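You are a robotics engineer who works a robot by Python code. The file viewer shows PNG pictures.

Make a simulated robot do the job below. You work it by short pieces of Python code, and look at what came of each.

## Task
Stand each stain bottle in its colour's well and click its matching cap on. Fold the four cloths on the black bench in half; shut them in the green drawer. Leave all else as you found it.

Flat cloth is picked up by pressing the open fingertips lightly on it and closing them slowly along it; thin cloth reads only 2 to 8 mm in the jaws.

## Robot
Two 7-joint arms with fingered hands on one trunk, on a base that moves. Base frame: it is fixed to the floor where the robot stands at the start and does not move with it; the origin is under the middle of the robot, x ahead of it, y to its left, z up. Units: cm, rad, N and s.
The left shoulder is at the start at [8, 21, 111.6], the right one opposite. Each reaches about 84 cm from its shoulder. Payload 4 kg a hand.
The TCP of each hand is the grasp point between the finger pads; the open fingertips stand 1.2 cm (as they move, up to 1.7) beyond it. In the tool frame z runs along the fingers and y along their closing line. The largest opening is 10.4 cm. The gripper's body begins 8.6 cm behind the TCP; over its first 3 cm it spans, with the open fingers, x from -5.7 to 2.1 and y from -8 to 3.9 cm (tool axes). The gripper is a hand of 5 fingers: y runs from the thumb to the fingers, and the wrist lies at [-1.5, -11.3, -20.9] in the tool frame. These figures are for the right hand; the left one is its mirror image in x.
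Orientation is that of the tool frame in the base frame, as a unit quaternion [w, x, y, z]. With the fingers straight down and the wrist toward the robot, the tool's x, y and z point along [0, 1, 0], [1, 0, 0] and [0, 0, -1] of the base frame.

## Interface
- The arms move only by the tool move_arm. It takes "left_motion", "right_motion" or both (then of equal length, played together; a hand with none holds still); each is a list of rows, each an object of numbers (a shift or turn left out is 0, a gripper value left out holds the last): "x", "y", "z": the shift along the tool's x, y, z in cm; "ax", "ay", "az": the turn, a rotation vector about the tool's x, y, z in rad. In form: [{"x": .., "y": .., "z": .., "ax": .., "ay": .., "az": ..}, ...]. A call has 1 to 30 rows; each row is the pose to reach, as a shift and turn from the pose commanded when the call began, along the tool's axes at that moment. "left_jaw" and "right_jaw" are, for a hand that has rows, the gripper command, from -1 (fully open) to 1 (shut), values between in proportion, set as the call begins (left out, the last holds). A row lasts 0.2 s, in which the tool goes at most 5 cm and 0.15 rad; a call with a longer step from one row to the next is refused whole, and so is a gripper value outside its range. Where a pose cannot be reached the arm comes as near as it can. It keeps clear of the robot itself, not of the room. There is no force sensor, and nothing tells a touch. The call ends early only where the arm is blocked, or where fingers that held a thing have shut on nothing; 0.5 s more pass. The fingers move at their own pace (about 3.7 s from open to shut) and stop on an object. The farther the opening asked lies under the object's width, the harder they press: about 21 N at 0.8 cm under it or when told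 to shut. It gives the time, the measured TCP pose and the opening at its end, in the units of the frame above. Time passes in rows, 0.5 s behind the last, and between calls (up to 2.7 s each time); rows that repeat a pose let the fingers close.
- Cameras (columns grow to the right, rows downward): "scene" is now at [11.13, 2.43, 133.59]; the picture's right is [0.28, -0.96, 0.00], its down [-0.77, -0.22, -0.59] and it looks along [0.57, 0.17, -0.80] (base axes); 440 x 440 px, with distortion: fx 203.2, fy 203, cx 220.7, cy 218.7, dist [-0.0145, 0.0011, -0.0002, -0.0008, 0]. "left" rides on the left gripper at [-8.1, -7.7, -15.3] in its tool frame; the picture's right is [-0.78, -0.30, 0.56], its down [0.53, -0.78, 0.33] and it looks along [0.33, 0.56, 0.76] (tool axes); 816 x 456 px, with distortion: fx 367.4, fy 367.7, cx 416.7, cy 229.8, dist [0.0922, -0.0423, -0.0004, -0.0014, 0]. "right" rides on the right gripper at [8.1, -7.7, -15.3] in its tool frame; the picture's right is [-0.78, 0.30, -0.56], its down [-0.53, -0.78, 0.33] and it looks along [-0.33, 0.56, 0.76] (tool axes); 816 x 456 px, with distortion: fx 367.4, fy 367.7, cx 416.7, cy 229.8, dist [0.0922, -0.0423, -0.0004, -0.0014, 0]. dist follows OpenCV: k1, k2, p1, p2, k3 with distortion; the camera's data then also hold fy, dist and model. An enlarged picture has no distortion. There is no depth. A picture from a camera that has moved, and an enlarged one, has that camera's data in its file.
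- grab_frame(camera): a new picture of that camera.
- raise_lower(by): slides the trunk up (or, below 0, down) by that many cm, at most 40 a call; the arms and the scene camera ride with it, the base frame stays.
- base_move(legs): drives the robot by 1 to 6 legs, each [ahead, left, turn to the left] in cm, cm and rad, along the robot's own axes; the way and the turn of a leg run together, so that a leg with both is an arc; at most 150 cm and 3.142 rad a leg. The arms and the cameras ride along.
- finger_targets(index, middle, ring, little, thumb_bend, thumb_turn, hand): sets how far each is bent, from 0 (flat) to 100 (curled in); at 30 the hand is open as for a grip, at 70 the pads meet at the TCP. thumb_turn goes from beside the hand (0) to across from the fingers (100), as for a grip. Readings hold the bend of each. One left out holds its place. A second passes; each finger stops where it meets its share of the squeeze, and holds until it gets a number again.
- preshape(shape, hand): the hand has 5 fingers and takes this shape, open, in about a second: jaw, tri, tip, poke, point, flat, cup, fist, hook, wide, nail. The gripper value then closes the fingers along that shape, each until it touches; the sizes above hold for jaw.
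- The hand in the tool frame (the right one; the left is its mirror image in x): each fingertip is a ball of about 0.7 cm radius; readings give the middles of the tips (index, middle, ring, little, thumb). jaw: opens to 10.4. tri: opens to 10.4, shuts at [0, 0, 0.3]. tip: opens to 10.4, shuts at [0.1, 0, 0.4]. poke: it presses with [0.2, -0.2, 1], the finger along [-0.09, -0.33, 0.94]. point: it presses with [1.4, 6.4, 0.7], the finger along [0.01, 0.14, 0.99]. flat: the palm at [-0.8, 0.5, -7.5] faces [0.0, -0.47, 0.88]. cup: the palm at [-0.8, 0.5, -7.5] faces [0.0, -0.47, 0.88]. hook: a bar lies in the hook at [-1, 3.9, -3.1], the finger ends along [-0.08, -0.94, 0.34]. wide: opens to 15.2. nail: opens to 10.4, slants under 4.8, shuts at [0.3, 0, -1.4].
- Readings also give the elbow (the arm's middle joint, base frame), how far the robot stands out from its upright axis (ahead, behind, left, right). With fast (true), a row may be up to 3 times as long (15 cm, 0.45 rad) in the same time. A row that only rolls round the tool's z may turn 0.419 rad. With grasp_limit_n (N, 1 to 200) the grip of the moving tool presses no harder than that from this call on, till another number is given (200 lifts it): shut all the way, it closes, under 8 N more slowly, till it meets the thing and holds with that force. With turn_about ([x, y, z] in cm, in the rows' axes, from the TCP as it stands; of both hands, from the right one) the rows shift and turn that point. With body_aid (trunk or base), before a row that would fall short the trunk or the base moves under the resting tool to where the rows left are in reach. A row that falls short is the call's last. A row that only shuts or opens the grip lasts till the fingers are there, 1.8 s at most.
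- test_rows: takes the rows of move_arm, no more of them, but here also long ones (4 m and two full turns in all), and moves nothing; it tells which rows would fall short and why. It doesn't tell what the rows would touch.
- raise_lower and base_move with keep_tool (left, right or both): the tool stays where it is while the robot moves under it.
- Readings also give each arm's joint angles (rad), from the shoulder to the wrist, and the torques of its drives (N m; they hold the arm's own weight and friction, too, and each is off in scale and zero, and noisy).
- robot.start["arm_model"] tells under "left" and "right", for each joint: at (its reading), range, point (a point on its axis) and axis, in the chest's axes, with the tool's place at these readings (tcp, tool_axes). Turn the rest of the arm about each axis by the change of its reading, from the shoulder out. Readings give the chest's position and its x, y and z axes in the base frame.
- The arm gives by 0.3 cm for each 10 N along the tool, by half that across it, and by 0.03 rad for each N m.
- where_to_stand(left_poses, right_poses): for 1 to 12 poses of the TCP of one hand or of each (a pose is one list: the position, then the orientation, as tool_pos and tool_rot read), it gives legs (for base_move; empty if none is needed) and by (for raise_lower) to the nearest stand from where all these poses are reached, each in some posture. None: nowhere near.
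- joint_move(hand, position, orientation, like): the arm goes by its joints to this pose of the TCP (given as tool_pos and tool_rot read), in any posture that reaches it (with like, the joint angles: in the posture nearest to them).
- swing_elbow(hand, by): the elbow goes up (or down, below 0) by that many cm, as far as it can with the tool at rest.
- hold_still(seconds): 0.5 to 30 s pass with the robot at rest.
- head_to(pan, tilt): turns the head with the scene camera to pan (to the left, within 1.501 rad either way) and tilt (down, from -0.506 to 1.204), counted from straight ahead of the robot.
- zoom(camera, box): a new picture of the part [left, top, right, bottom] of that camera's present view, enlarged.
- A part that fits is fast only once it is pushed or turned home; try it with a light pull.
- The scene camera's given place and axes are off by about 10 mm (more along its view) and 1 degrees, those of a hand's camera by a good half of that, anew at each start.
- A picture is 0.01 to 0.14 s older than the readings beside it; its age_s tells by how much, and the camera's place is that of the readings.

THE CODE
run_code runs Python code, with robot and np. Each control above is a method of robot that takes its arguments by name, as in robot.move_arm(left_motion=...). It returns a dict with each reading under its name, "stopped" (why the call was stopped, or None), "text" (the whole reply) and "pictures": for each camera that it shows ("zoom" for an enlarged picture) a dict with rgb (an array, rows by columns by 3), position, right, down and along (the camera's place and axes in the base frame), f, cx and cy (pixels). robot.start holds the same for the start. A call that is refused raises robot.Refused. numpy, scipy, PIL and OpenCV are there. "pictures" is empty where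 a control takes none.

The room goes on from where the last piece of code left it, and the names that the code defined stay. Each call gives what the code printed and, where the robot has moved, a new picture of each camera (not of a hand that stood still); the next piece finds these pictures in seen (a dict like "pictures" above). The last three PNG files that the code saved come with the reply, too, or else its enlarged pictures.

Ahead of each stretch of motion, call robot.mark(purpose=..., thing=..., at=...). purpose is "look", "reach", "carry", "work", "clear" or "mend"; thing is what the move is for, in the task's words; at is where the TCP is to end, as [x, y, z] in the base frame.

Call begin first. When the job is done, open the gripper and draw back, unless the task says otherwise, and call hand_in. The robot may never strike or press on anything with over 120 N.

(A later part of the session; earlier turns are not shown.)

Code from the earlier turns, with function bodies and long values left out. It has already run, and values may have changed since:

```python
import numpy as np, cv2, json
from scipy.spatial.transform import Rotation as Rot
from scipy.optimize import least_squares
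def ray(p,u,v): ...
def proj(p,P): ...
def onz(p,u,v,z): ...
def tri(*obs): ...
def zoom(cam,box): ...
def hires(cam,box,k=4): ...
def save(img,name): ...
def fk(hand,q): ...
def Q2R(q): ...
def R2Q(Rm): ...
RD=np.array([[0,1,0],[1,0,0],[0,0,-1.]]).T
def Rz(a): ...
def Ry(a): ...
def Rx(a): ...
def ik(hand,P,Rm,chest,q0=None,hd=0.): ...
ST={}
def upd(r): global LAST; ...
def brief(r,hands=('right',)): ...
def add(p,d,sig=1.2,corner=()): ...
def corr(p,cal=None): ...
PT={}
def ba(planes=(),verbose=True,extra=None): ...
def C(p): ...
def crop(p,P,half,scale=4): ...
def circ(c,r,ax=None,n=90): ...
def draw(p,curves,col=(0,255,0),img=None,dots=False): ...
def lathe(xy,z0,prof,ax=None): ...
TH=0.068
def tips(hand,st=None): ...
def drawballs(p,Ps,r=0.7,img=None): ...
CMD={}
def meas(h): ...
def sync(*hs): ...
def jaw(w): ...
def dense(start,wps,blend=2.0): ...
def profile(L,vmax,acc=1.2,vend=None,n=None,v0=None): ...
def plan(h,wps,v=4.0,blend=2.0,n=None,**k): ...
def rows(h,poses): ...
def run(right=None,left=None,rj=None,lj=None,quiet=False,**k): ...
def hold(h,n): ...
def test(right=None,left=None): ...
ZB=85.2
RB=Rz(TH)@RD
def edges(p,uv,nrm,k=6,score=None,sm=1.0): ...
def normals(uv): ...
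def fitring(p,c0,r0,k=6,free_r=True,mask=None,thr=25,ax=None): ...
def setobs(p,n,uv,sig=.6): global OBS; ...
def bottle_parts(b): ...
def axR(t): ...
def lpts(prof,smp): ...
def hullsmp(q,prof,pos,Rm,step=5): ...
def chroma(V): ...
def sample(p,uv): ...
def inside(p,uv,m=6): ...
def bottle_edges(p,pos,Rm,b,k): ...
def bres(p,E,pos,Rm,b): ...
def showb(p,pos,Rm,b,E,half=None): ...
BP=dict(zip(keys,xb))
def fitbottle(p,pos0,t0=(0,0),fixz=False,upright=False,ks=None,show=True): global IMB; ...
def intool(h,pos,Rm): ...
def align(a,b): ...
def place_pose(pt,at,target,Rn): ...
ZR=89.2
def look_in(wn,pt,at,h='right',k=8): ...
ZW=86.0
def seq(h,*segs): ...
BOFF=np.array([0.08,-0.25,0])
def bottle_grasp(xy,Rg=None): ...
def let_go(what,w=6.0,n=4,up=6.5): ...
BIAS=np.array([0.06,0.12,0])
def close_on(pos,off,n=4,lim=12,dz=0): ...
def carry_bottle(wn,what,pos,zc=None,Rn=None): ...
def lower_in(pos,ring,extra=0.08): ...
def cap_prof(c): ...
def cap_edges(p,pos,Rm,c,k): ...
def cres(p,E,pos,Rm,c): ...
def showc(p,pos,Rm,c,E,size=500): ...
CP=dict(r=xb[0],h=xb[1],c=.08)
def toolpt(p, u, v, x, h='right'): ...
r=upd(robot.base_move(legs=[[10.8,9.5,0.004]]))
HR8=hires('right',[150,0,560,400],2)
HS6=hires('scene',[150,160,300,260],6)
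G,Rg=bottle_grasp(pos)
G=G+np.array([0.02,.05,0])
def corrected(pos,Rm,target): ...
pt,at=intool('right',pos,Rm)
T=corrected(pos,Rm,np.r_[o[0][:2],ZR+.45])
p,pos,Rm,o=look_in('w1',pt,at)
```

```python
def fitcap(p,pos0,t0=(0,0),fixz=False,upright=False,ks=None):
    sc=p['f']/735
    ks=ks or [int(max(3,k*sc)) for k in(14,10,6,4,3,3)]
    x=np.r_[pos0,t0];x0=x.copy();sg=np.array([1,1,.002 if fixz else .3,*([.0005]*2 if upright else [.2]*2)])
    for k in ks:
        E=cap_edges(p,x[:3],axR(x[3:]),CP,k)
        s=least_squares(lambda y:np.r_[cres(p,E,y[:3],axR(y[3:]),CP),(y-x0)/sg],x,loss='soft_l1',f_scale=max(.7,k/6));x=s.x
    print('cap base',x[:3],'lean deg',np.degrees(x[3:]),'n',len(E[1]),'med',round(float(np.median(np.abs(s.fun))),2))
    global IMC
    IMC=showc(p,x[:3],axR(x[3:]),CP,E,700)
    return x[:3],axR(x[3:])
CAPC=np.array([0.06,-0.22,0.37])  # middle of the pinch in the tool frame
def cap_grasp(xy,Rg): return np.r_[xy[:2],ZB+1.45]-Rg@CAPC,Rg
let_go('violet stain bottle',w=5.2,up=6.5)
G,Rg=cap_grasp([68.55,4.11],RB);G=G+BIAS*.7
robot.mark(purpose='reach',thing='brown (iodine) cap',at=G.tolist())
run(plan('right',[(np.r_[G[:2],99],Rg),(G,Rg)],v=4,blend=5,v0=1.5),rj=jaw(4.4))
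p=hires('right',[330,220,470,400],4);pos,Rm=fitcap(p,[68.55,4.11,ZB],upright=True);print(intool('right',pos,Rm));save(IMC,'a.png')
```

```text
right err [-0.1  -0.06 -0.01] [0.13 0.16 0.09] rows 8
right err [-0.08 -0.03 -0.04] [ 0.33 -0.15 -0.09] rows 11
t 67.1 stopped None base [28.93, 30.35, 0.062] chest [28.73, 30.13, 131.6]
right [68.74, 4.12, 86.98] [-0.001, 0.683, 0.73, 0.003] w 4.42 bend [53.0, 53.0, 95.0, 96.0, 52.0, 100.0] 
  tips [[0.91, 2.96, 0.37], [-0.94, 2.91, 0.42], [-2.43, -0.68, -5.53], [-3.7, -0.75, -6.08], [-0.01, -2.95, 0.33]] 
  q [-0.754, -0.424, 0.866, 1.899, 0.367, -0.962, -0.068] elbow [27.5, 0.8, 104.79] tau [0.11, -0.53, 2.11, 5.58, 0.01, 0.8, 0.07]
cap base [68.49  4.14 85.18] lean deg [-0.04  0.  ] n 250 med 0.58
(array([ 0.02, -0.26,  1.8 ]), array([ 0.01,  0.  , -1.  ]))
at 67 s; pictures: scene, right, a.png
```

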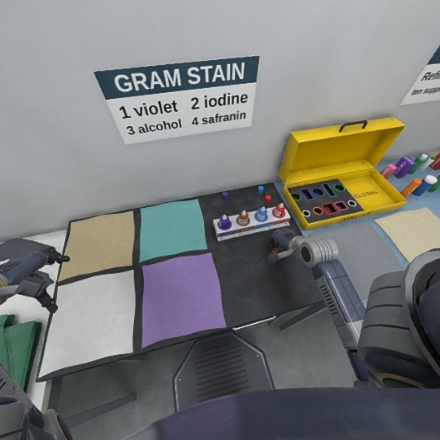

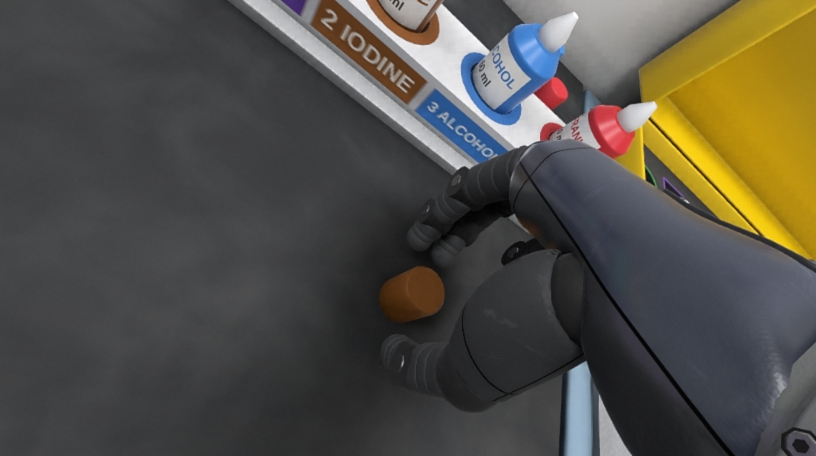

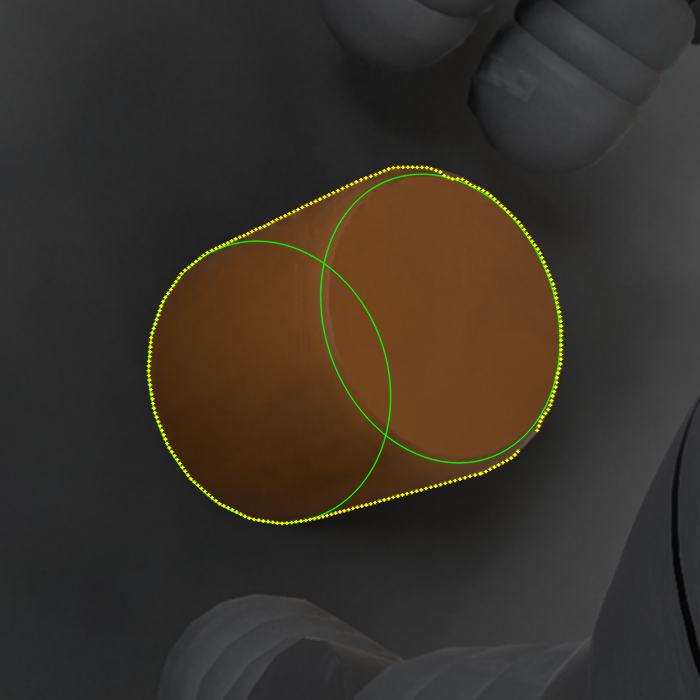

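```python
xb=np.r_[CP['r'],CP['h'],.12,.12,pos[:2]]
def cap_prof(c): return [(c['r'],0),(c['r'],c['h']-c['c']),(c['r']-c.get('c2',c['c']),c['h'])]
for k in(5,4,4):
    c=dict(r=xb[0],h=xb[1],c=xb[2],c2=xb[3]);E=cap_edges(p,np.r_[xb[4:],pos[2]],np.eye(3),c,k)
    s=least_squares(lambda x:np.r_[cres(p,E,np.r_[x[4:],pos[2]],np.eye(3),dict(r=x[0],h=x[1],c=x[2],c2=x[3])),(x[1]-2.5)/.01,(x[2]-x[3])/.02],xb,loss='soft_l1',f_scale=.7);xb=s.x
print(np.round(xb,3).tolist(),np.median(np.abs(s.fun)));CP=dict(r=xb[0],h=xb[1],c=xb[2],c2=xb[3])
HS7=hires('scene',[205,180,300,245],6);save(cv2.resize(HS7['rgb'],None,fx=2,fy=2,interpolation=cv2.INTER_CUBIC),'b.png')
BPOS={}
for w in '1234': BPOS[w]=fitbottle(HS7,np.r_[PT['w'+w][:2],ZW],fixz=True,upright=True,ks=[4,3,3])[0]
close_on(pos,CAPC,n=4,lim=200)
p=hires('right',[330,220,470,400],4);pos,Rm=fitcap(p,pos);print(intool('right',pos,Rm));save(IMC,'a.png')
```

```text
[1.195, 2.5, 0.113, 0.113, 68.501, 4.123] 0.24423597228936633
bottle base [81.95 20.59 86.  ] lean deg [ 0. -0.] n [7, 30, 2, 7] med 0.12
bottle base [82.5  13.16 86.  ] lean deg [-0.  0.] n [9, 29, 50, 50] med 0.17
bottle base [83.04  5.62 86.  ] lean deg [-0.  0.] n [6, 30, 46, 40] med 0.22
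bottle base [83.49 -1.7  86.  ] lean deg [-0.  0.] n [10, 30, 33, 33] med 0.28
right err [-0.04  0.   -0.04] [ 0.33 -0.15 -0.09] rows 4
t 69.3 stopped None base [28.93, 30.35, 0.062] chest [28.73, 30.12, 131.6]
right [68.74, 4.12, 86.98] [-0.001, 0.683, 0.73, 0.003] w 1.44 bend [65.0, 65.0, 100.0, 100.0, 61.0, 100.0] 
  tips [[0.97, 1.34, 0.35], [-0.79, 1.26, 0.34], [-2.4, -0.71, -6.26], [-3.58, -0.8, -6.74], [0.19, -1.66, 0.18]] 
  q [-0.754, -0.424, 0.866, 1.897, 0.367, -0.963, -0.068] elbow [27.5, 0.8, 104.79] tau [0.35, -1.06, 1.97, 5.29, 0.11, 0.93, 0.0]
cap base [68.37  4.19 85.24] lean deg [1.07 0.2 ] n 203 med 0.25
(array([ 0.08, -0.37,  1.74]), array([ 0.01,  0.02, -1.  ]))
at 69 s; pictures: scene, right, b.png, a.png
```

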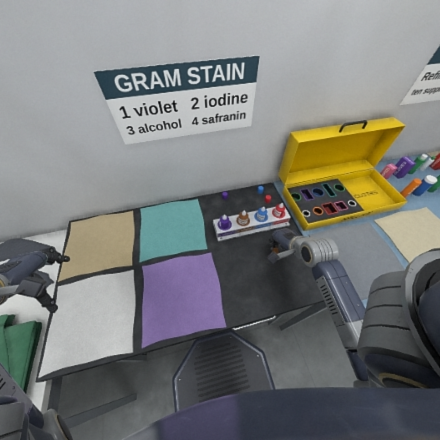

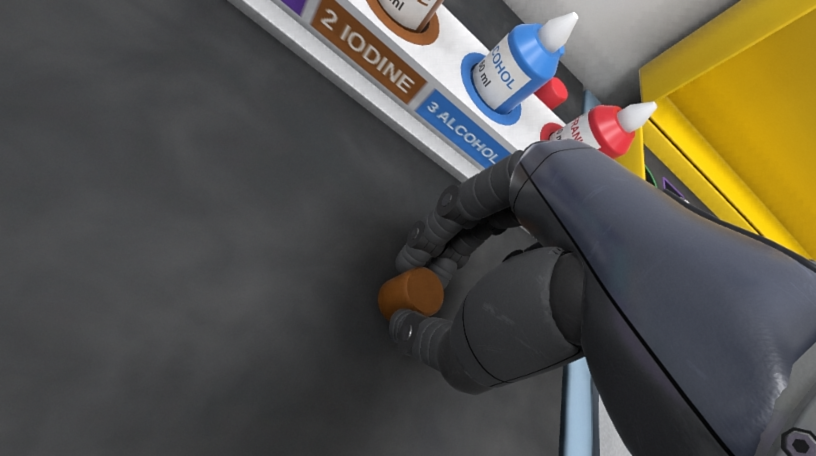

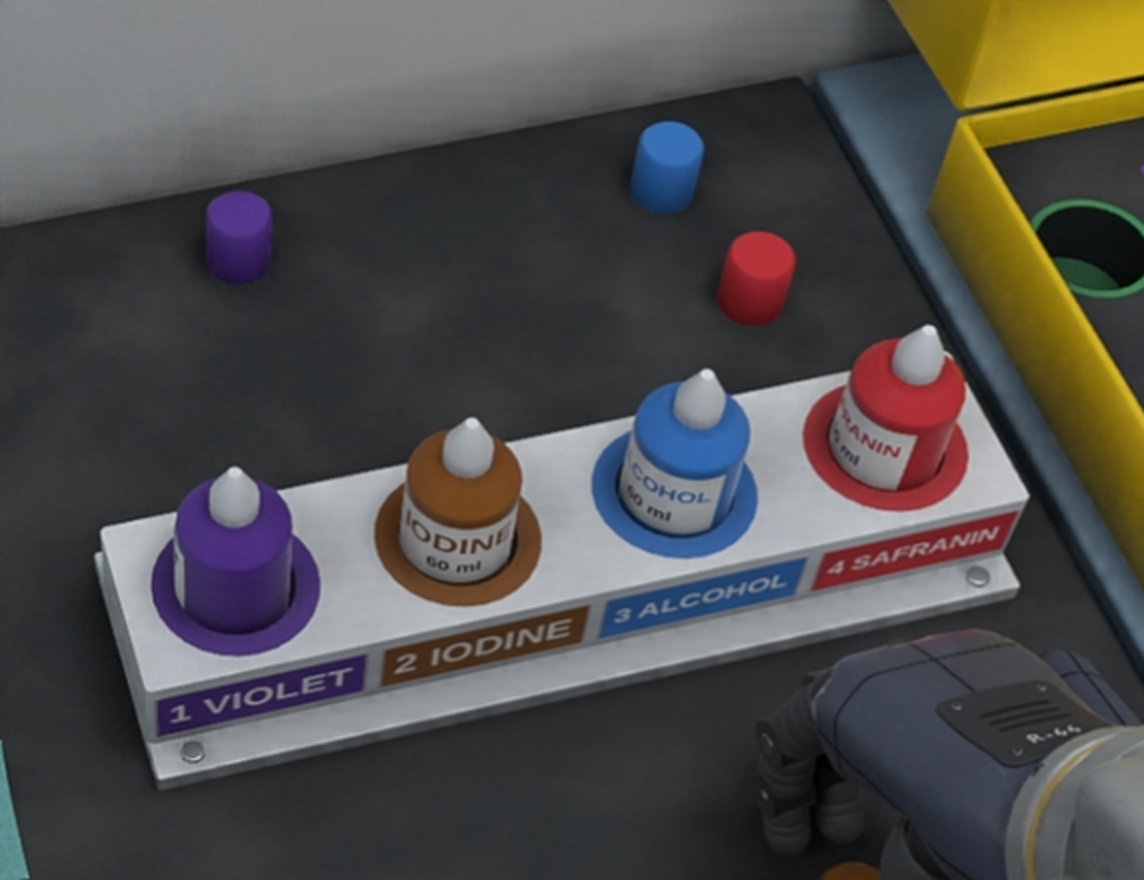

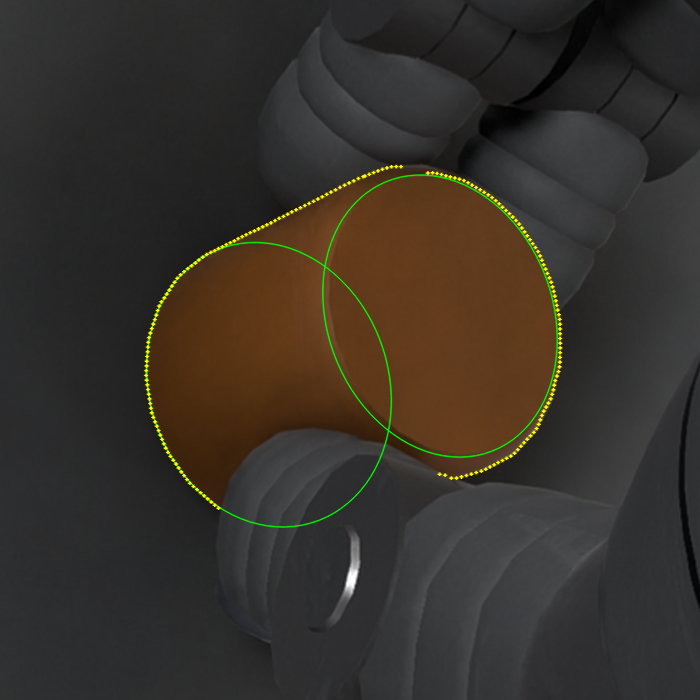

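```python
ZTIP=ZW+BP['h4'];ZSH=ZW+BP['h2']
def look_cap(w,pt,at,upright=True):
    p=hires('right',[270,215,470,400],4);P,Rt=meas('right');a=Rt@at
    cpos,cR=fitcap(p,P+Rt@pt,(a[0],a[1]),ks=[12,8,5,4,4])
    bpos,bR=fitbottle(p,BPOS[w],upright=upright,ks=[14,10,6,4,4])
    print('cap - bottle shoulder',cpos-(bpos+bR[:,2]*BP['h2']),'in tool',intool('right',cpos,cR))
    save(np.hstack([cv2.resize(p['rgb'],(int(p['rgb'].shape[1]*700/p['rgb'].shape[0]),700)),cv2.resize(np.vstack([cv2.resize(IMC,(500,500)),IMB]),(350,700))]),'a.png')
    return p,cpos,cR,bpos,bR
def carry_cap(w,what,pos,Rm,Rn,via=None,zc=None):
    pt,at=intool('right',pos,Rm);assert ST['right_gripper_width']>1.0
    T=place_pose(pt,at,np.r_[BPOS[w][:2]+[0,-.02],ZTIP+.7],Rn)
    robot.mark(purpose='carry',thing=what,at=(T[0]-[0,0,2.5]).tolist())
    p0,R0=CMD['right'];zc=zc or T[0][2]+2
    run(plan('right',(via or [(np.r_[p0[:2],zc],R0)])+[(np.r_[T[0][:2],zc],T[1]),T],v=3.6,blend=4))
    return look_cap(w,pt,at)
p,cpos,cR,bpos,bR=carry_cap('2','brown cap to the iodine bottle',pos,Rm,RB)
```

```text
right err [-0.08 -0.03  0.06] [ 0.24  0.03 -0.  ] rows 12
t 72.2 stopped None base [28.93, 30.35, 0.062] chest [28.81, 30.2, 131.57]
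right [82.76, 13.04, 97.7] [0.003, 0.683, 0.731, 0.012] w 1.44 bend [66.0, 67.0, 100.0, 100.0, 62.0, 100.0] 
  tips [[0.97, 1.34, 0.35], [-1.04, 1.17, 0.38], [-2.51, -0.45, -6.66], [-3.75, -0.65, -7.0], [0.19, -1.66, 0.18]] 
  q [-0.771, 0.531, 1.073, 1.742, -0.211, -1.36, -0.421] elbow [46.2, 21.4, 105.2] tau [-0.13, 7.76, -2.02, 4.86, 0.5, 0.92, 0.05]
cap base [82.45 13.04 95.92] lean deg [-0.69  0.3 ] n 187 med 0.25
bottle base [82.45 13.13 85.98] lean deg [-0. -0.] n [21, 75, 14, 21] med 0.34
cap - bottle shoulder [-0.   -0.1   2.54] in tool (array([-0.  , -0.35,  1.77]), array([ 0.02,  0.01, -1.  ]))
at 72 s; pictures: scene, right, a.png
```

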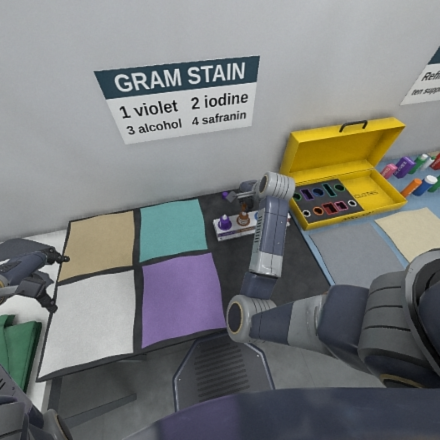

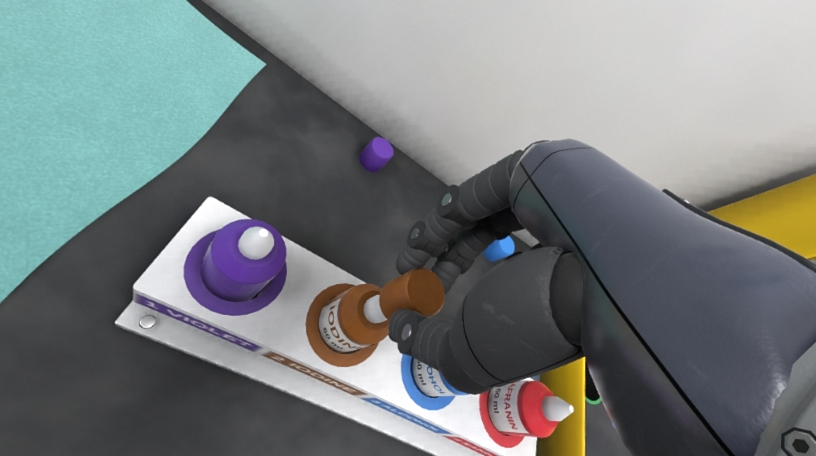

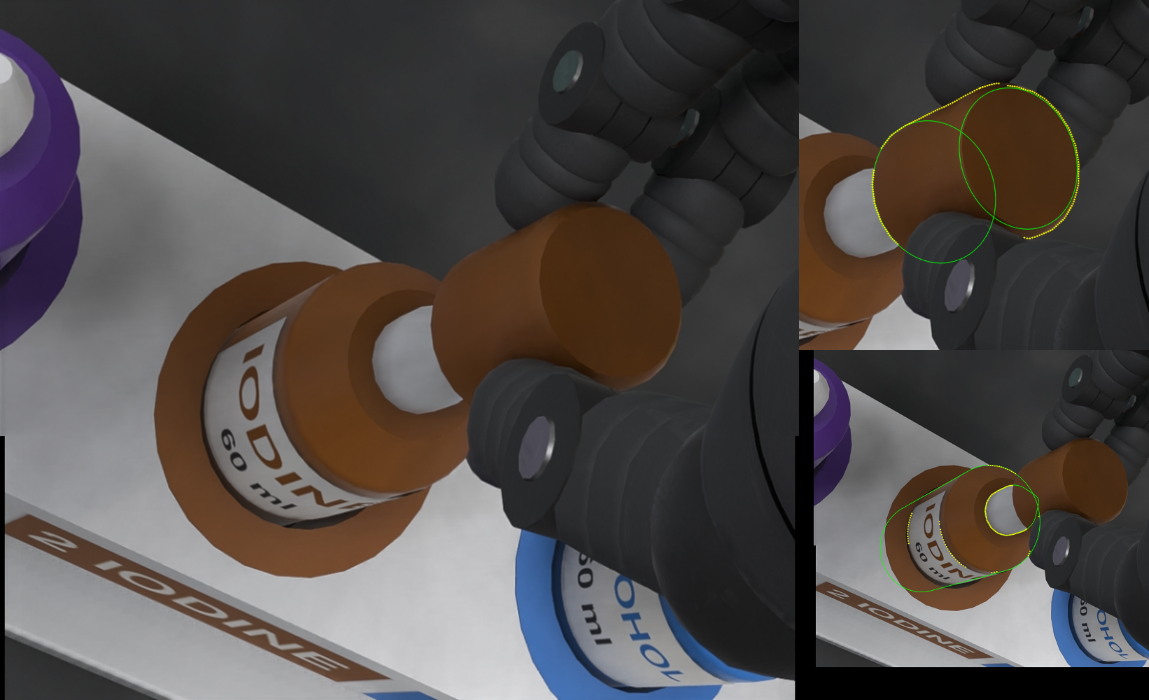

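```python
def press_cap(what,cpos,cR,bpos,over=.6):
    T=corrected(cpos,cR,np.r_[bpos[:2],ZTIP]);assert np.linalg.norm((T[0]-CMD['right'][0])[:2])<.6
    E=T[0]+[0,0,ZSH-ZTIP-over]
    robot.mark(purpose='work',thing=what,at=E.tolist())
    run(seq('right',([T],dict(v=.7,v0=.5,vend=.5)),([E],dict(v=.5,v0=.4,vend=.2)),1))
    return T
pt,at=intool('right',cpos,cR)
T=press_cap('press the brown cap home on the iodine bottle',cpos,cR,bpos)
p,cpos,cR,bpos,bR=look_cap('2',pt-[0,0,.1],at)
```

```text
right err [0.01 0.01 0.55] [ 0.18 -0.41 -0.08] rows 8
t 74.1 stopped None base [28.93, 30.35, 0.062] chest [28.64, 30.24, 131.59]
right [82.87, 13.17, 95.06] [0.0, 0.683, 0.73, 0.012] w 1.54 bend [67.0, 67.0, 100.0, 100.0, 61.0, 100.0] 
  tips [[0.84, 1.21, 0.36], [-1.16, 1.11, 0.21], [-2.51, -0.45, -6.66], [-3.75, -0.65, -7.0], [0.02, -1.83, 0.19]] 
  q [-0.784, 0.483, 1.087, 1.684, -0.18, -1.283, -0.398] elbow [45.2, 20.6, 104.6] tau [0.41, 5.43, -0.84, 1.28, -0.12, -0.08, -0.09]
cap base [82.72 12.96 93.32] lean deg [-5.41  4.95] n 127 med 0.26
bottle base [82.49 13.14 85.97] lean deg [0. 0.] n [15, 0, 17, 28] med 0.14
cap - bottle shoulder [ 0.23 -0.17 -0.04] in tool (array([-0.22, -0.2 ,  1.73]), array([ 0.11, -0.07, -0.99]))
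at 74 s; pictures: scene, right, a.png
```

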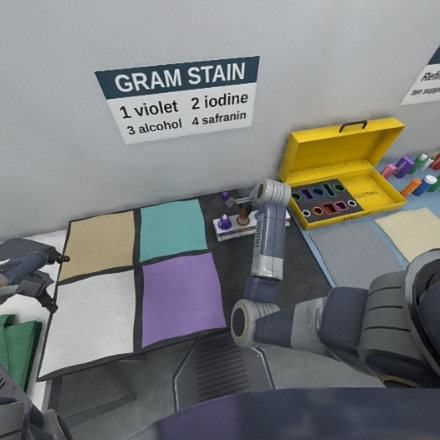

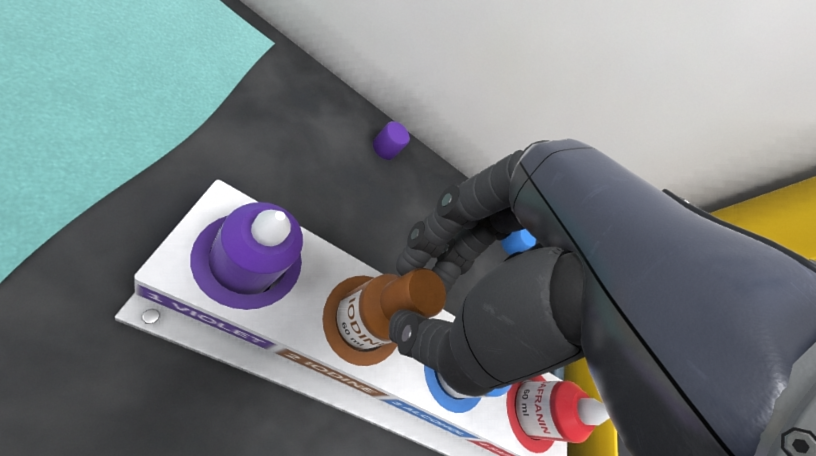

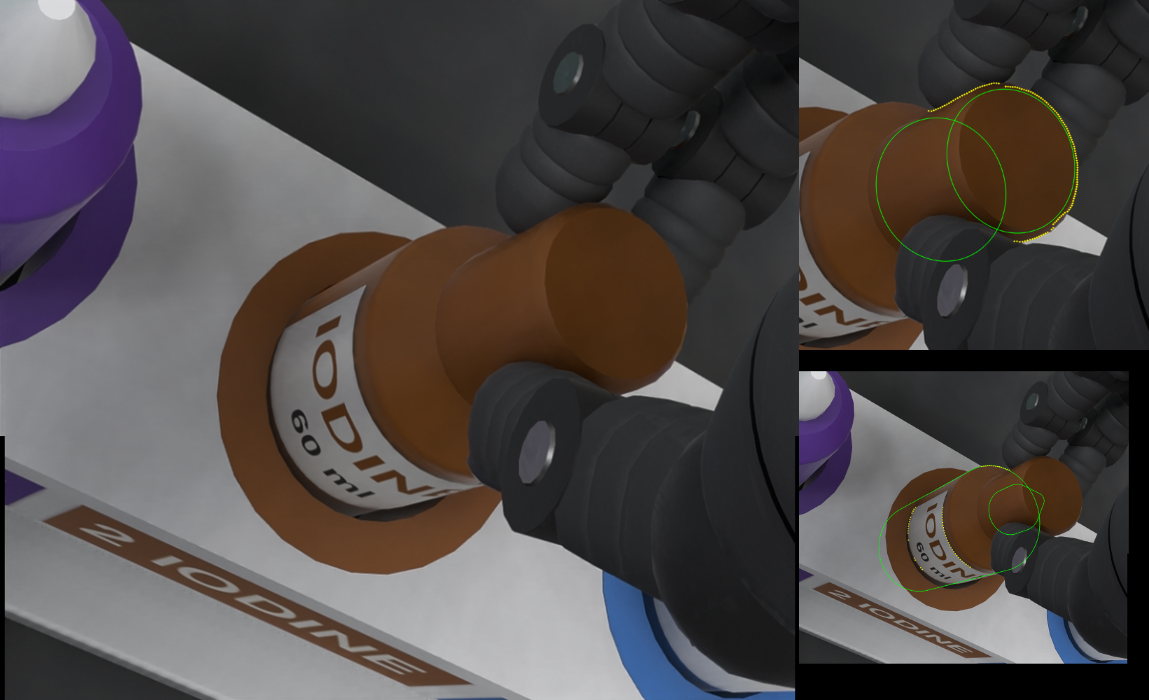

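```python
def pull_test(w,what,up=.6):
    P,_=meas('right');p0,R0=CMD['right'];E=np.r_[p0[:2],P[2]+up+.08]
    robot.mark(purpose='work',thing=what,at=E.tolist())
    run(plan('right',[E],v=.5,v0=.5,vend=.3))
    p=hires('right',[270,215,470,400],4)
    a=fitbottle(p,BPOS[w]+[0,0,up],ks=[14,10,6,4,4]);A=IMB
    save(np.hstack([cv2.resize(p['rgb'],(int(p['rgb'].shape[1]*700/p['rgb'].shape[0]),700)),cv2.resize(A,(700,700))]),'a.png')
    return a
a=pull_test('2','light pull on the brown cap')
```

```text
right err [-0.03 -0.02  0.02] [ 0.08 -0.01 -0.  ] rows 3
t 75.0 stopped None base [28.93, 30.35, 0.062] chest [28.81, 30.21, 131.57]
right [82.83, 13.14, 95.76] [-0.002, 0.683, 0.731, 0.009] w 1.49 bend [66.0, 66.0, 100.0, 100.0, 62.0, 100.0] 
  tips [[0.84, 1.21, 0.36], [-0.95, 1.25, 0.41], [-2.51, -0.45, -6.66], [-3.75, -0.65, -7.0], [-0.07, -1.7, 0.28]] 
  q [-0.777, 0.497, 1.077, 1.702, -0.19, -1.314, -0.401] elbow [45.6, 20.8, 104.8] tau [0.45, 8.48, -2.39, 4.59, 0.41, 0.83, 0.02]
bottle base [82.37 13.14 86.57] lean deg [ 0.55 -0.25] n [21, 0, 40, 33] med 0.2
at 75 s; pictures: scene, right, a.png
```

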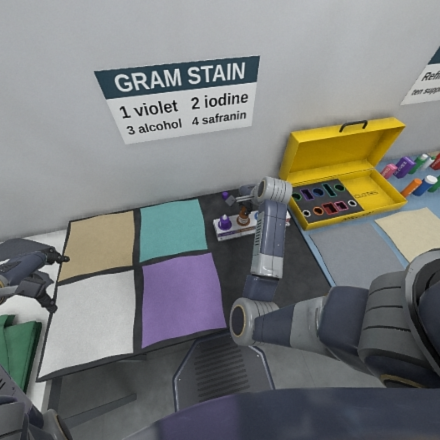

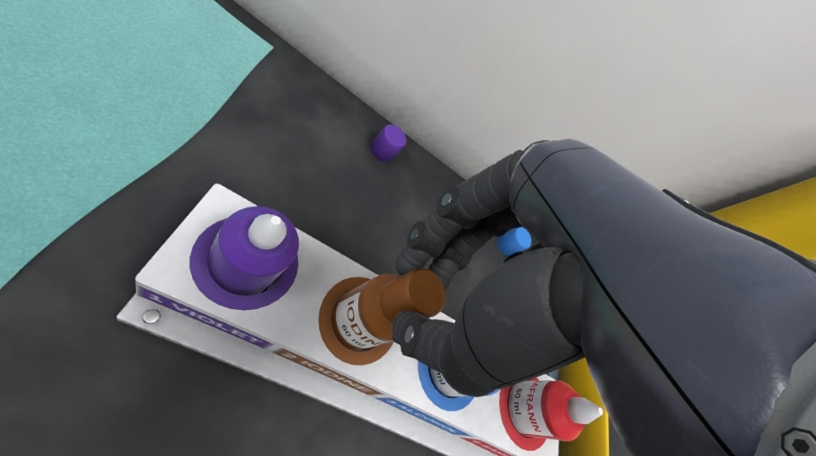

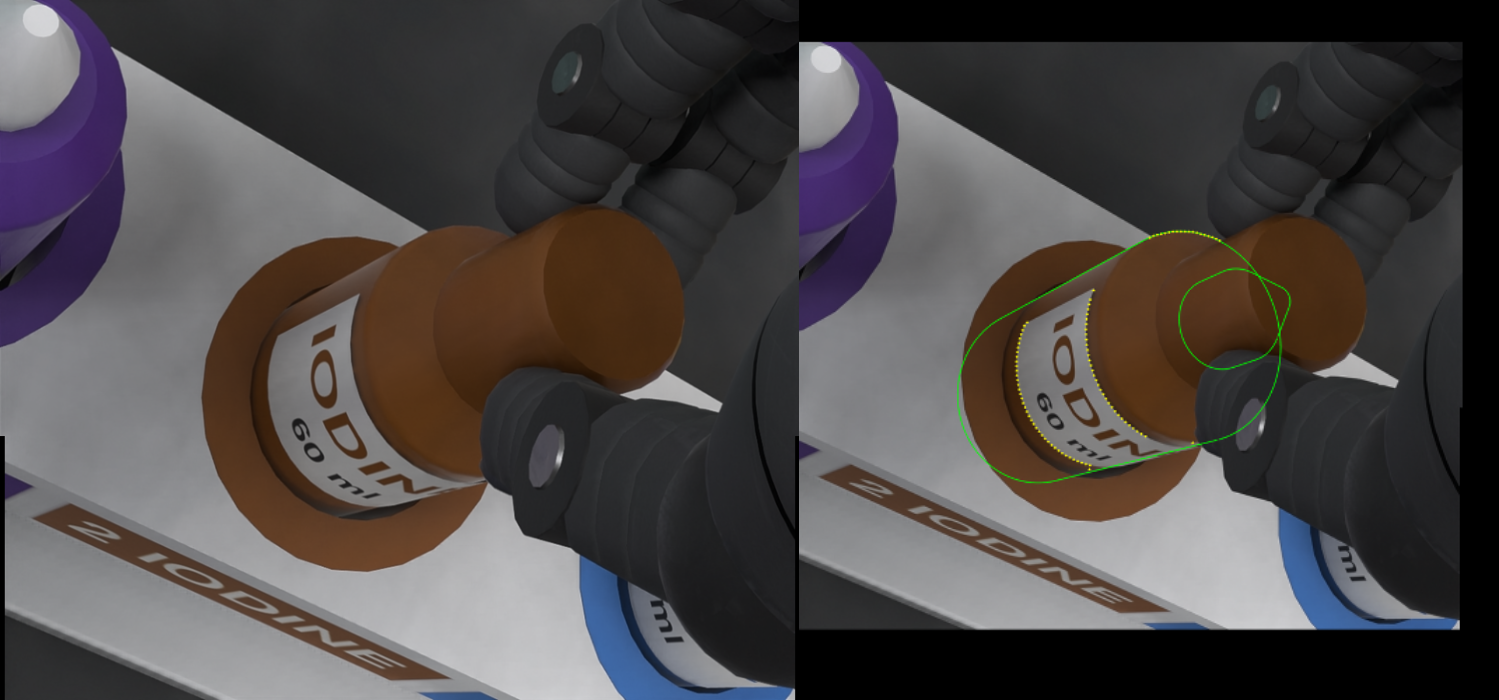

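```python
def hand_spheres(w,curled=True,h='right'):
    a=w/2+.7;S=[]
    def chain(*pts):
        for A,B in zip(pts[:-1],pts[1:]):
            for t in np.linspace(0,1,4):S.append(np.array(A)*(1-t)+np.array(B)*t)
    chain((.9,a,.4,.7),(.9,a+.65,-.85,.85),(1,3.5+(a-1.9)*.5,-3.4,.95),(1,2.7,-7.5,1.35))
    chain((-.9,a,.4,.7),(-.9,a+1,-.9,.85),(-1,4.2+(a-1.9)*.5,-3.4,.95),(-1,2.8,-7.6,1.35))
    if curled:
        chain((-2.5,-.7,-5.5,.7),(-2.6,-.8,-3.6,.85),(-2.8,1.5,-2.3,.95),(-2.9,2.6,-7.6,1.35));chain((-3.7,-.8,-6.1,.7),(-4.4,1,-3.5,.95),(-4.5,2.2,-8,1.3))
    else:
        chain((-2.75,a,0,.7),(-2.8,a+.8,-1.2,.85),(-2.8,3.8+(a-1.9)*.5,-3.6,.95),(-2.9,2.6,-7.6,1.35));chain((-4.3,a,-1.3,.7),(-4.5,3+(a-1.9)*.5,-4.5,.95),(-4.5,2.2,-8,1.3))
    chain((0,-a,.3,.7),(0,-a-1.3,-1.3,1),(0,-3.6-a*.45,-4.7,1.4),(-.5,-4.5,-9,2.3))
    for x in(.3,-1.8,-3.9): chain((x,1.9,-8.4,1.9),(x,-2,-10.5,2),(x*.5-.8,-6,-12.8,2.6))
    chain((-1.5,-6,-13,3),(-1.5,-9,-17,3.8),(-1.5,-11.3,-20.9,5.2));chain((8.6,-8.5,-16.4,2.7),(3,-10,-17.5,1))
    S=np.array(S)
    if h=='left':S[:,0]*=-1
    return S
def sd_box(X,c,hs,yaw=TH):
    d=np.abs((X-c)@Rz(yaw))-hs;return np.linalg.norm(np.maximum(d,0),axis=1)+np.minimum(d.max(1),0)
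def sd_cyl(X,xy,r,z0,z1):
    d=np.c_[np.linalg.norm(X[:,:2]-xy,axis=1)-r,np.abs(X[:,2]-(z0+z1)/2)-(z1-z0)/2];return np.linalg.norm(np.maximum(d,0),axis=1)+np.minimum(d.max(1),0)
WN=np.array([np.cos(TH),np.sin(TH),0])
OB=dict(wall=lambda X:-(X-[102.8,17.1,0])@WN,bench=lambda X:X[:,2]-ZB,rack=lambda X:sd_box(X,[82.7,9.4,87.2],np.array([3.5,15.1,2])),
  lid=lambda X:sd_box(X,[101.8,-28.7,100],np.array([3.5,20,11])),kit=lambda X:sd_box(X,[88,-29.5,88],np.array([10.5,20,2.4])))
for w in '1234': OB['b'+w]=(lambda w:lambda X:np.minimum(sd_cyl(X,BPOS[w][:2],1.8,86,93),sd_cyl(X,BPOS[w][:2],1.2,86,95.9)))(w)
CAPS=dict(cr=[93.43,-1.0],cb=[99.3,.56],cv=[98.7,17.08])
def clear(P,Rm,w,obs,curled=True,h='right'):
    S=hand_spheres(w,curled,h);X=P+S[:,:3]@Rm.T
    return {n:round(float((f(X)-S[:,3]).min()),1) for n,f in obs.items()}
def pose(yaw,lean=0,roll=0,pitch=0):
    """yaw about z; lean = fingers toward the wall; roll about the pinch line; all in degrees, bench axes"""
    return Rz(TH)@Ry(-np.radians(lean))@Rz(np.radians(yaw))@RD@Rot.from_rotvec([np.radians(pitch),0,0]).as_matrix()@Rot.from_rotvec([0,np.radians(roll),0]).as_matrix()
chest=np.array(ST['chest position'])
for n,others,opts in(('cr',['cb'],[(0,0),(-20,0),(-30,0),(-40,0)]),('cb',[],[(0,0),(-45,10),(-45,14),(-55,12),(-60,15)]),('cv',[],[(-45,15),(-55,14),(-60,15),(-65,17)])):
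    ob=dict(OB)
    for m in others:ob[m]=lambda X:sd_cyl(X,CAPS[m],1.2,ZB,ZB+2.5)
    for yaw,lean in opts:
        G,Rg=cap_grasp(CAPS[n],pose(yaw,lean));c=clear(G,Rg,4.0,ob);q,e,pts=ik('right',G,Rg,chest,ST['right_joint angles'],.062)
        print(n,yaw,lean,{k:v for k,v in c.items() if v<2.5},'ik',round(e,1),q,pts[3])
```

```text
cr 0 0 {'bench': 0.7, 'rack': 1.3, 'lid': 2.4, 'b4': 2.0, 'cb': 0.4} ik 0.0 [-0.08  0.79  0.98  0.92 -0.18 -0.97 -0.82] [ 58.07  14.23 109.71]
cr -20 0 {'bench': 0.7, 'rack': 1.5, 'b4': 2.0, 'cb': 0.8} ik 0.0 [-0.2   0.76  1.01  0.98 -0.44 -0.85 -0.32] [ 56.84  16.53 109.23]
cr -30 0 {'bench': 0.7, 'rack': 1.8, 'b4': 2.0, 'cb': 1.3} ik 0.0 [-0.24  0.77  1.01  0.97 -0.62 -0.83 -0.03] [ 56.6   17.28 109.26]
cr -40 0 {'bench': 0.7, 'rack': 2.2, 'b4': 2.2, 'cb': 1.8} ik 0.0 [-0.26  0.77  0.97  0.94 -0.79 -0.84  0.29] [ 56.54  17.5  109.29]
cb 0 0 {'wall': -1.2, 'bench': 0.7} ik 0.0 [ 0.05  0.96  0.91  0.54 -0.32 -0.79 -0.69] [ 61.87  11.49 113.45]
cb -45 10 {'wall': 0.8, 'bench': 0.5} ik 0.0 [-0.18  0.83  0.87  0.72 -0.95 -0.64  0.66] [ 58.21  16.19 110.35]
cb -45 14 {'wall': 1.0, 'bench': 0.4} ik 0.0 [-0.23  0.8   0.95  0.77 -0.94 -0.56  0.64] [ 57.31  17.09 109.81]
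cb -55 12 {'wall': 1.3, 'bench': 0.5} ik 0.0 [-0.17  0.82  0.77  0.68 -1.06 -0.72  1.  ] [ 58.12  15.77 110.14]
cb -60 15 {'wall': 1.7, 'bench': 0.5} ik 0.0 [-0.18  0.81  0.75  0.68 -1.1  -0.72  1.16] [ 57.68  15.85 109.76]
cv -45 15 {'wall': 0.5, 'bench': 0.4} ik 0.0 [-0.46  0.76  0.65  0.71 -1.14 -0.77  1.25] [ 54.38  20.49 108.85]
cv -55 14 {'wall': 0.9, 'bench': 0.5} ik 0.0 [-0.41  0.83  0.55  0.58 -1.17 -0.91  1.48] [ 56.19  20.14 110.1 ]
cv -60 15 {'wall': 1.1, 'bench': 0.5} ik 0.0 [-0.4   0.85  0.51  0.54 -1.18 -0.96  1.6 ] [ 56.74  20.03 110.53]
cv -65 17 {'wall': 1.4, 'bench': 0.5} ik 0.0 [-0.39  0.86  0.49  0.5  -1.19 -0.99  1.73] [ 57.01  19.97 110.74]
at 75 s; pictures: none, as the robot has not moved
```

```python
def path_clear(ps,w,obs,curled=True,h='right'):
    m={}
    for P,Rm in ps:
        for k,v in clear(P,Rm,w,obs,curled,h).items():m[k]=min(m.get(k,99),v)
    return {k:v for k,v in m.items() if v<3}
def seat_release(what,zb):
    p0,R0=CMD['right'];E=p0+[0,0,ZW-zb-.08]
    robot.mark(purpose='carry',thing=what+' back onto the floor of its well',at=E.tolist())
    run(plan('right',[E],v=.4,v0=.4,vend=.25),quiet=True)
    let_go(what,w=4.2,n=4,up=4.2)
def reach_cap(n,what,Rg,others=(),w=4.0,mid=None,go=True):
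    G,Rg=cap_grasp(CAPS[n],Rg);G=G+np.array([.03,.03,0])
    ps=plan('right',(mid or [])+[(np.r_[G[:2],99.5],Rg),(G,Rg)],v=3.2,blend=3,v0=1.2)
    ob=dict(OB)
    for m in others:ob[m]=lambda X:sd_cyl(X,CAPS[m],1.2,ZB,ZB+2.5)
    c=path_clear(ps,w,ob);print(c);t=test(ps)
    if not go:return ps
    assert min(c.values())>.3
    robot.mark(purpose='reach',thing=what,at=G.tolist())
    run(ps,rj=jaw(w))
    p=hires('right',[330,220,470,400],4);pos,Rm=fitcap(p,np.r_[CAPS[n],ZB],upright=True);print(intool('right',pos+[0,0,1.45],Rm));save(IMC,'a.png')
    return pos
seat_release('capped iodine bottle',a[0][2])
pos=reach_cap('cr','red (safranin) cap',pose(-30),['cb'])
```

```text
right err [-0.05 -0.01  0.07] [ 0.17 -0.09 -0.  ] rows 2
right err [-0.09 -0.08 -0.09] [ 0.08 -0.01 -0.08] rows 7
{'bench': 0.7, 'rack': 1.8, 'lid': 2.9, 'kit': 2.7, 'b2': 2.5, 'b3': 2.8, 'b4': 2.0, 'cb': 1.2}
every row is in reach
right fingertips at the last pose, as now bent (base frame): [[96.5, -1.6, 86.6], [95.7, -3.2, 86.6], [91.8, -3.1, 92.5], [91.2, -4.0, 93.2], [90.9, 0.0, 86.7]]
right err [-0.06 -0.02  0.01] [ 0.22 -0.13 -0.04] rows 12
t 82.6 stopped None base [28.93, 30.35, 0.062] chest [28.88, 30.16, 131.63]
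right [93.57, -1.14, 87.03] [-0.001, 0.849, 0.529, 0.002] w 4.01 bend [55.0, 55.0, 95.0, 96.0, 54.0, 100.0] 
  tips [[0.91, 2.73, 0.38], [-0.96, 2.71, 0.4], [-2.49, -0.71, -5.49], [-3.67, -0.84, -6.17], [0.03, -2.77, 0.3]] 
  q [-0.253, 0.77, 1.03, 0.986, -0.609, -0.827, -0.045] elbow [56.5, 17.5, 109.4] tau [0.26, 13.03, -2.84, 4.49, 0.04, 0.82, 0.07]
cap base [93.43 -0.92 85.25] lean deg [-0.01  0.  ] n 245 med 0.26
(array([ 0.13, -0.23,  0.33]), array([ 0.,  0., -1.]))
at 83 s; pictures: scene, right, a.png
```

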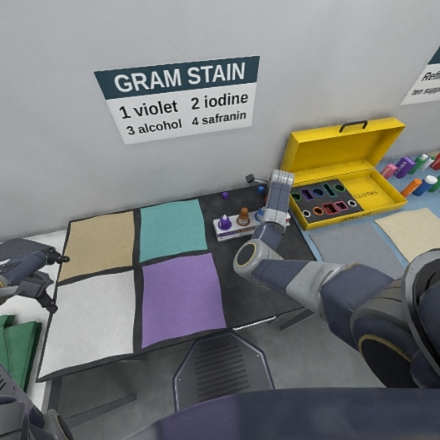

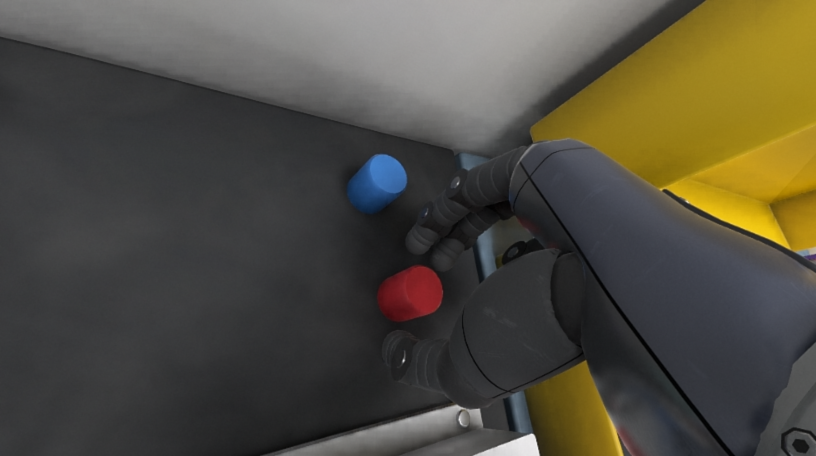

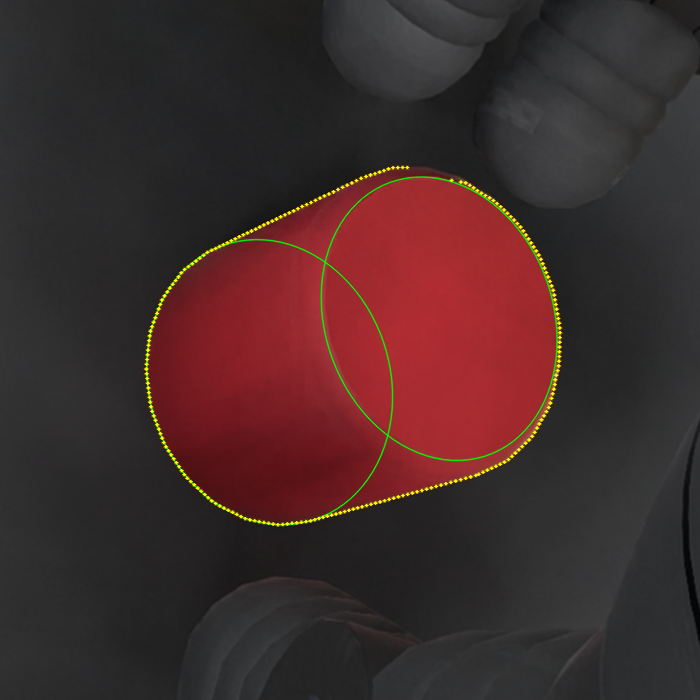

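```python
CAPC=np.array([0.05,-0.28,0.37])
HR9=hires('right',[0,0,600,300],2)
print('blue cap',fitcap(HR9,np.r_[CAPS['cb'],ZB],upright=True,fixz=True)[0])
def grip_cap(pos):
    close_on(pos+[0,0,1.45],CAPC,n=4,lim=200)
    p=hires('right',[330,220,470,400],4);pos,Rm=fitcap(p,pos);print(intool('right',pos,Rm));save(IMC,'b.png');return pos,Rm
pos,Rm=grip_cap(pos)
assert Rm[2,2]>np.cos(.15)
p,cpos,cR,bpos,bR=carry_cap('4','red cap to the safranin bottle',pos,Rm,pose(-30),zc=100)
```

```text
cap base [99.32  0.63 85.2 ] lean deg [-0. -0.] n 122 med 0.18
blue cap [99.32  0.63 85.2 ]
right err [-0.05 -0.02  0.05] [ 0.22 -0.13 -0.04] rows 4
t 85.0 stopped None base [28.93, 30.35, 0.062] chest [28.88, 30.17, 131.63]
right [93.67, -1.09, 87.07] [-0.001, 0.849, 0.529, 0.002] w 1.46 bend [64.0, 65.0, 100.0, 100.0, 63.0, 100.0] 
  tips [[0.88, 1.42, 0.44], [-0.85, 1.41, 0.47], [-2.54, -0.6, -6.35], [-3.72, -0.66, -6.81], [-0.01, -1.58, 0.28]] 
  q [-0.251, 0.773, 1.03, 0.983, -0.613, -0.826, -0.042] elbow [56.6, 17.5, 109.4] tau [0.49, 12.91, -2.78, 4.22, 0.04, 0.89, -0.01]
cap base [93.45 -0.91 85.26] lean deg [ 1.42 -0.27] n 197 med 0.22
(array([ 0.05, -0.27,  1.81]), array([ 0.01,  0.02, -1.  ]))
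right err [-0.08 -0.1  -0.01] [0.07 0.22 0.02] rows 10
t 87.3 stopped None base [28.93, 30.35, 0.062] chest [28.85, 30.16, 131.59]
right [83.59, -1.99, 97.7] [0.006, 0.848, 0.529, 0.01] w 1.46 bend [64.0, 65.0, 100.0, 100.0, 63.0, 100.0] 
  tips [[0.88, 1.42, 0.44], [-0.85, 1.41, 0.47], [-2.57, -0.39, -6.59], [-3.75, -0.57, -7.12], [-0.01, -1.58, 0.28]] 
  q [-0.503, 0.644, 1.131, 1.662, -0.443, -1.258, -0.239] elbow [51.5, 20.4, 107.1] tau [0.09, 9.2, -3.15, 4.3, 0.3, 0.92, 0.05]
cap base [83.38 -1.75 96.16] lean deg [-1.57  3.88] n 141 med 0.29
bottle base [83.47 -1.63 85.98] lean deg [-0.01  0.  ] n [14, 80, 31, 47] med 0.36
cap - bottle shoulder [-0.09 -0.11  2.79] in tool (array([ 0.11, -0.33,  1.53]), array([ 0.06, -0.03, -1.  ]))
at 87 s; pictures: scene, right, b.png, a.png
```

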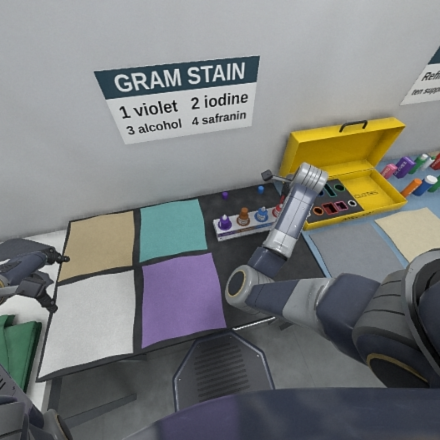

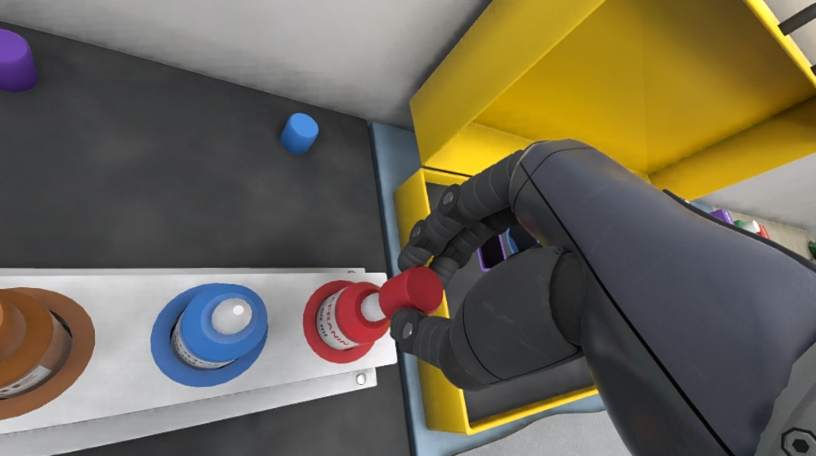

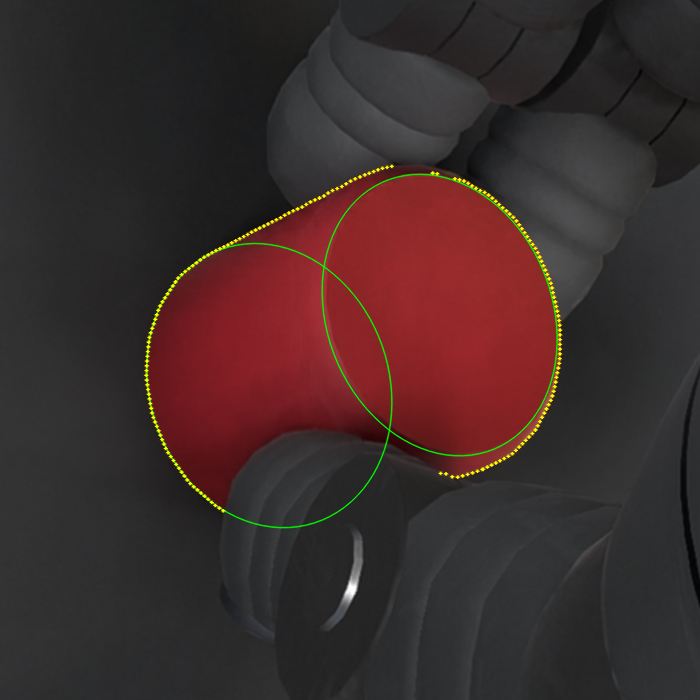

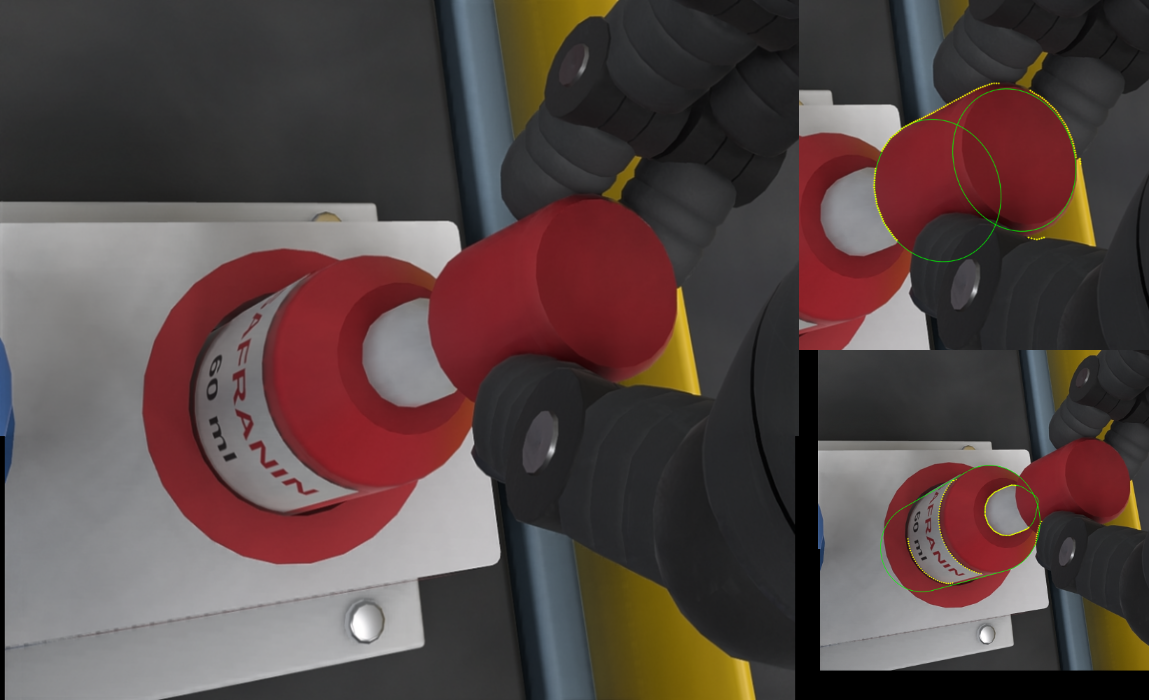

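```python
def cap_edges(p,pos,Rm,c,k):
    q=C(p);pr=cap_prof(c);smp,n=hullsmp(q,pr,pos,Rm,3);uv=proj(q,lpts(pr,smp)@Rm.T+pos)
    edges(p,uv[:2],n[:2],2)
    col=np.median(sample(p,proj(q,circ(pos+Rm[:,2]*c['h'],.5,Rm,12))),axis=0);col=col/np.linalg.norm(col)
    ang=lambda V:np.degrees(np.arccos(np.clip((V+1)@col/np.linalg.norm(V+1,axis=-1),-1,1)))
    e,g,d=edges(p,uv,n,k)
    ok=(g>7)&(ang(sample(p,e-3.5*n))<9)&(ang(sample(p,e+4*n))>14)&(np.abs(d)<k-.3)&inside(p,e)
    cc=Rm.T@(q['position']-pos);a0=np.arctan2(cc[1],cc[0]);s2=np.array([[3,a,3,a,0] for a in a0+np.linspace(-1.3,1.3,60)])
    uv2=proj(q,lpts(cap_prof(c),s2)@Rm.T+pos);n2=normals(uv2);e2,g2,d2=edges(p,uv2,n2,k)
    ok2=(g2>4)&(ang(sample(p,e2-3.5*n2))<9)&(ang(sample(p,e2+4*n2))<12)&(np.abs(d2)<k-.3)
    return np.r_[smp[ok],s2[ok2]],np.r_[e[ok],e2[ok2]],np.r_[n[ok],n2[ok2]]
def cap_prof(c): return [(c['r'],0),(c['r'],c['h']-c['c']),(c['r']-c['c2'],c['h']),(c['r']-c['c2']-.025,c['h'])]
P,Rt=meas('right');pt,at=np.array([.05,-.27,1.81]),np.array([.01,.02,-1])
p,cpos,cR,bpos,bR=look_cap('4',pt,at);save(IMC,'b.png')
```

```text
cap base [83.44 -1.86 95.87] lean deg [ 0.32 -0.05] n 225 med 0.34
bottle base [83.47 -1.63 85.98] lean deg [-0.01  0.  ] n [14, 80, 31, 47] med 0.36
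cap - bottle shoulder [-0.04 -0.23  2.5 ] in tool (array([ 0.03, -0.23,  1.82]), array([ 0.01,  0.03, -1.  ]))
at 87 s; pictures: a.png, b.png
```

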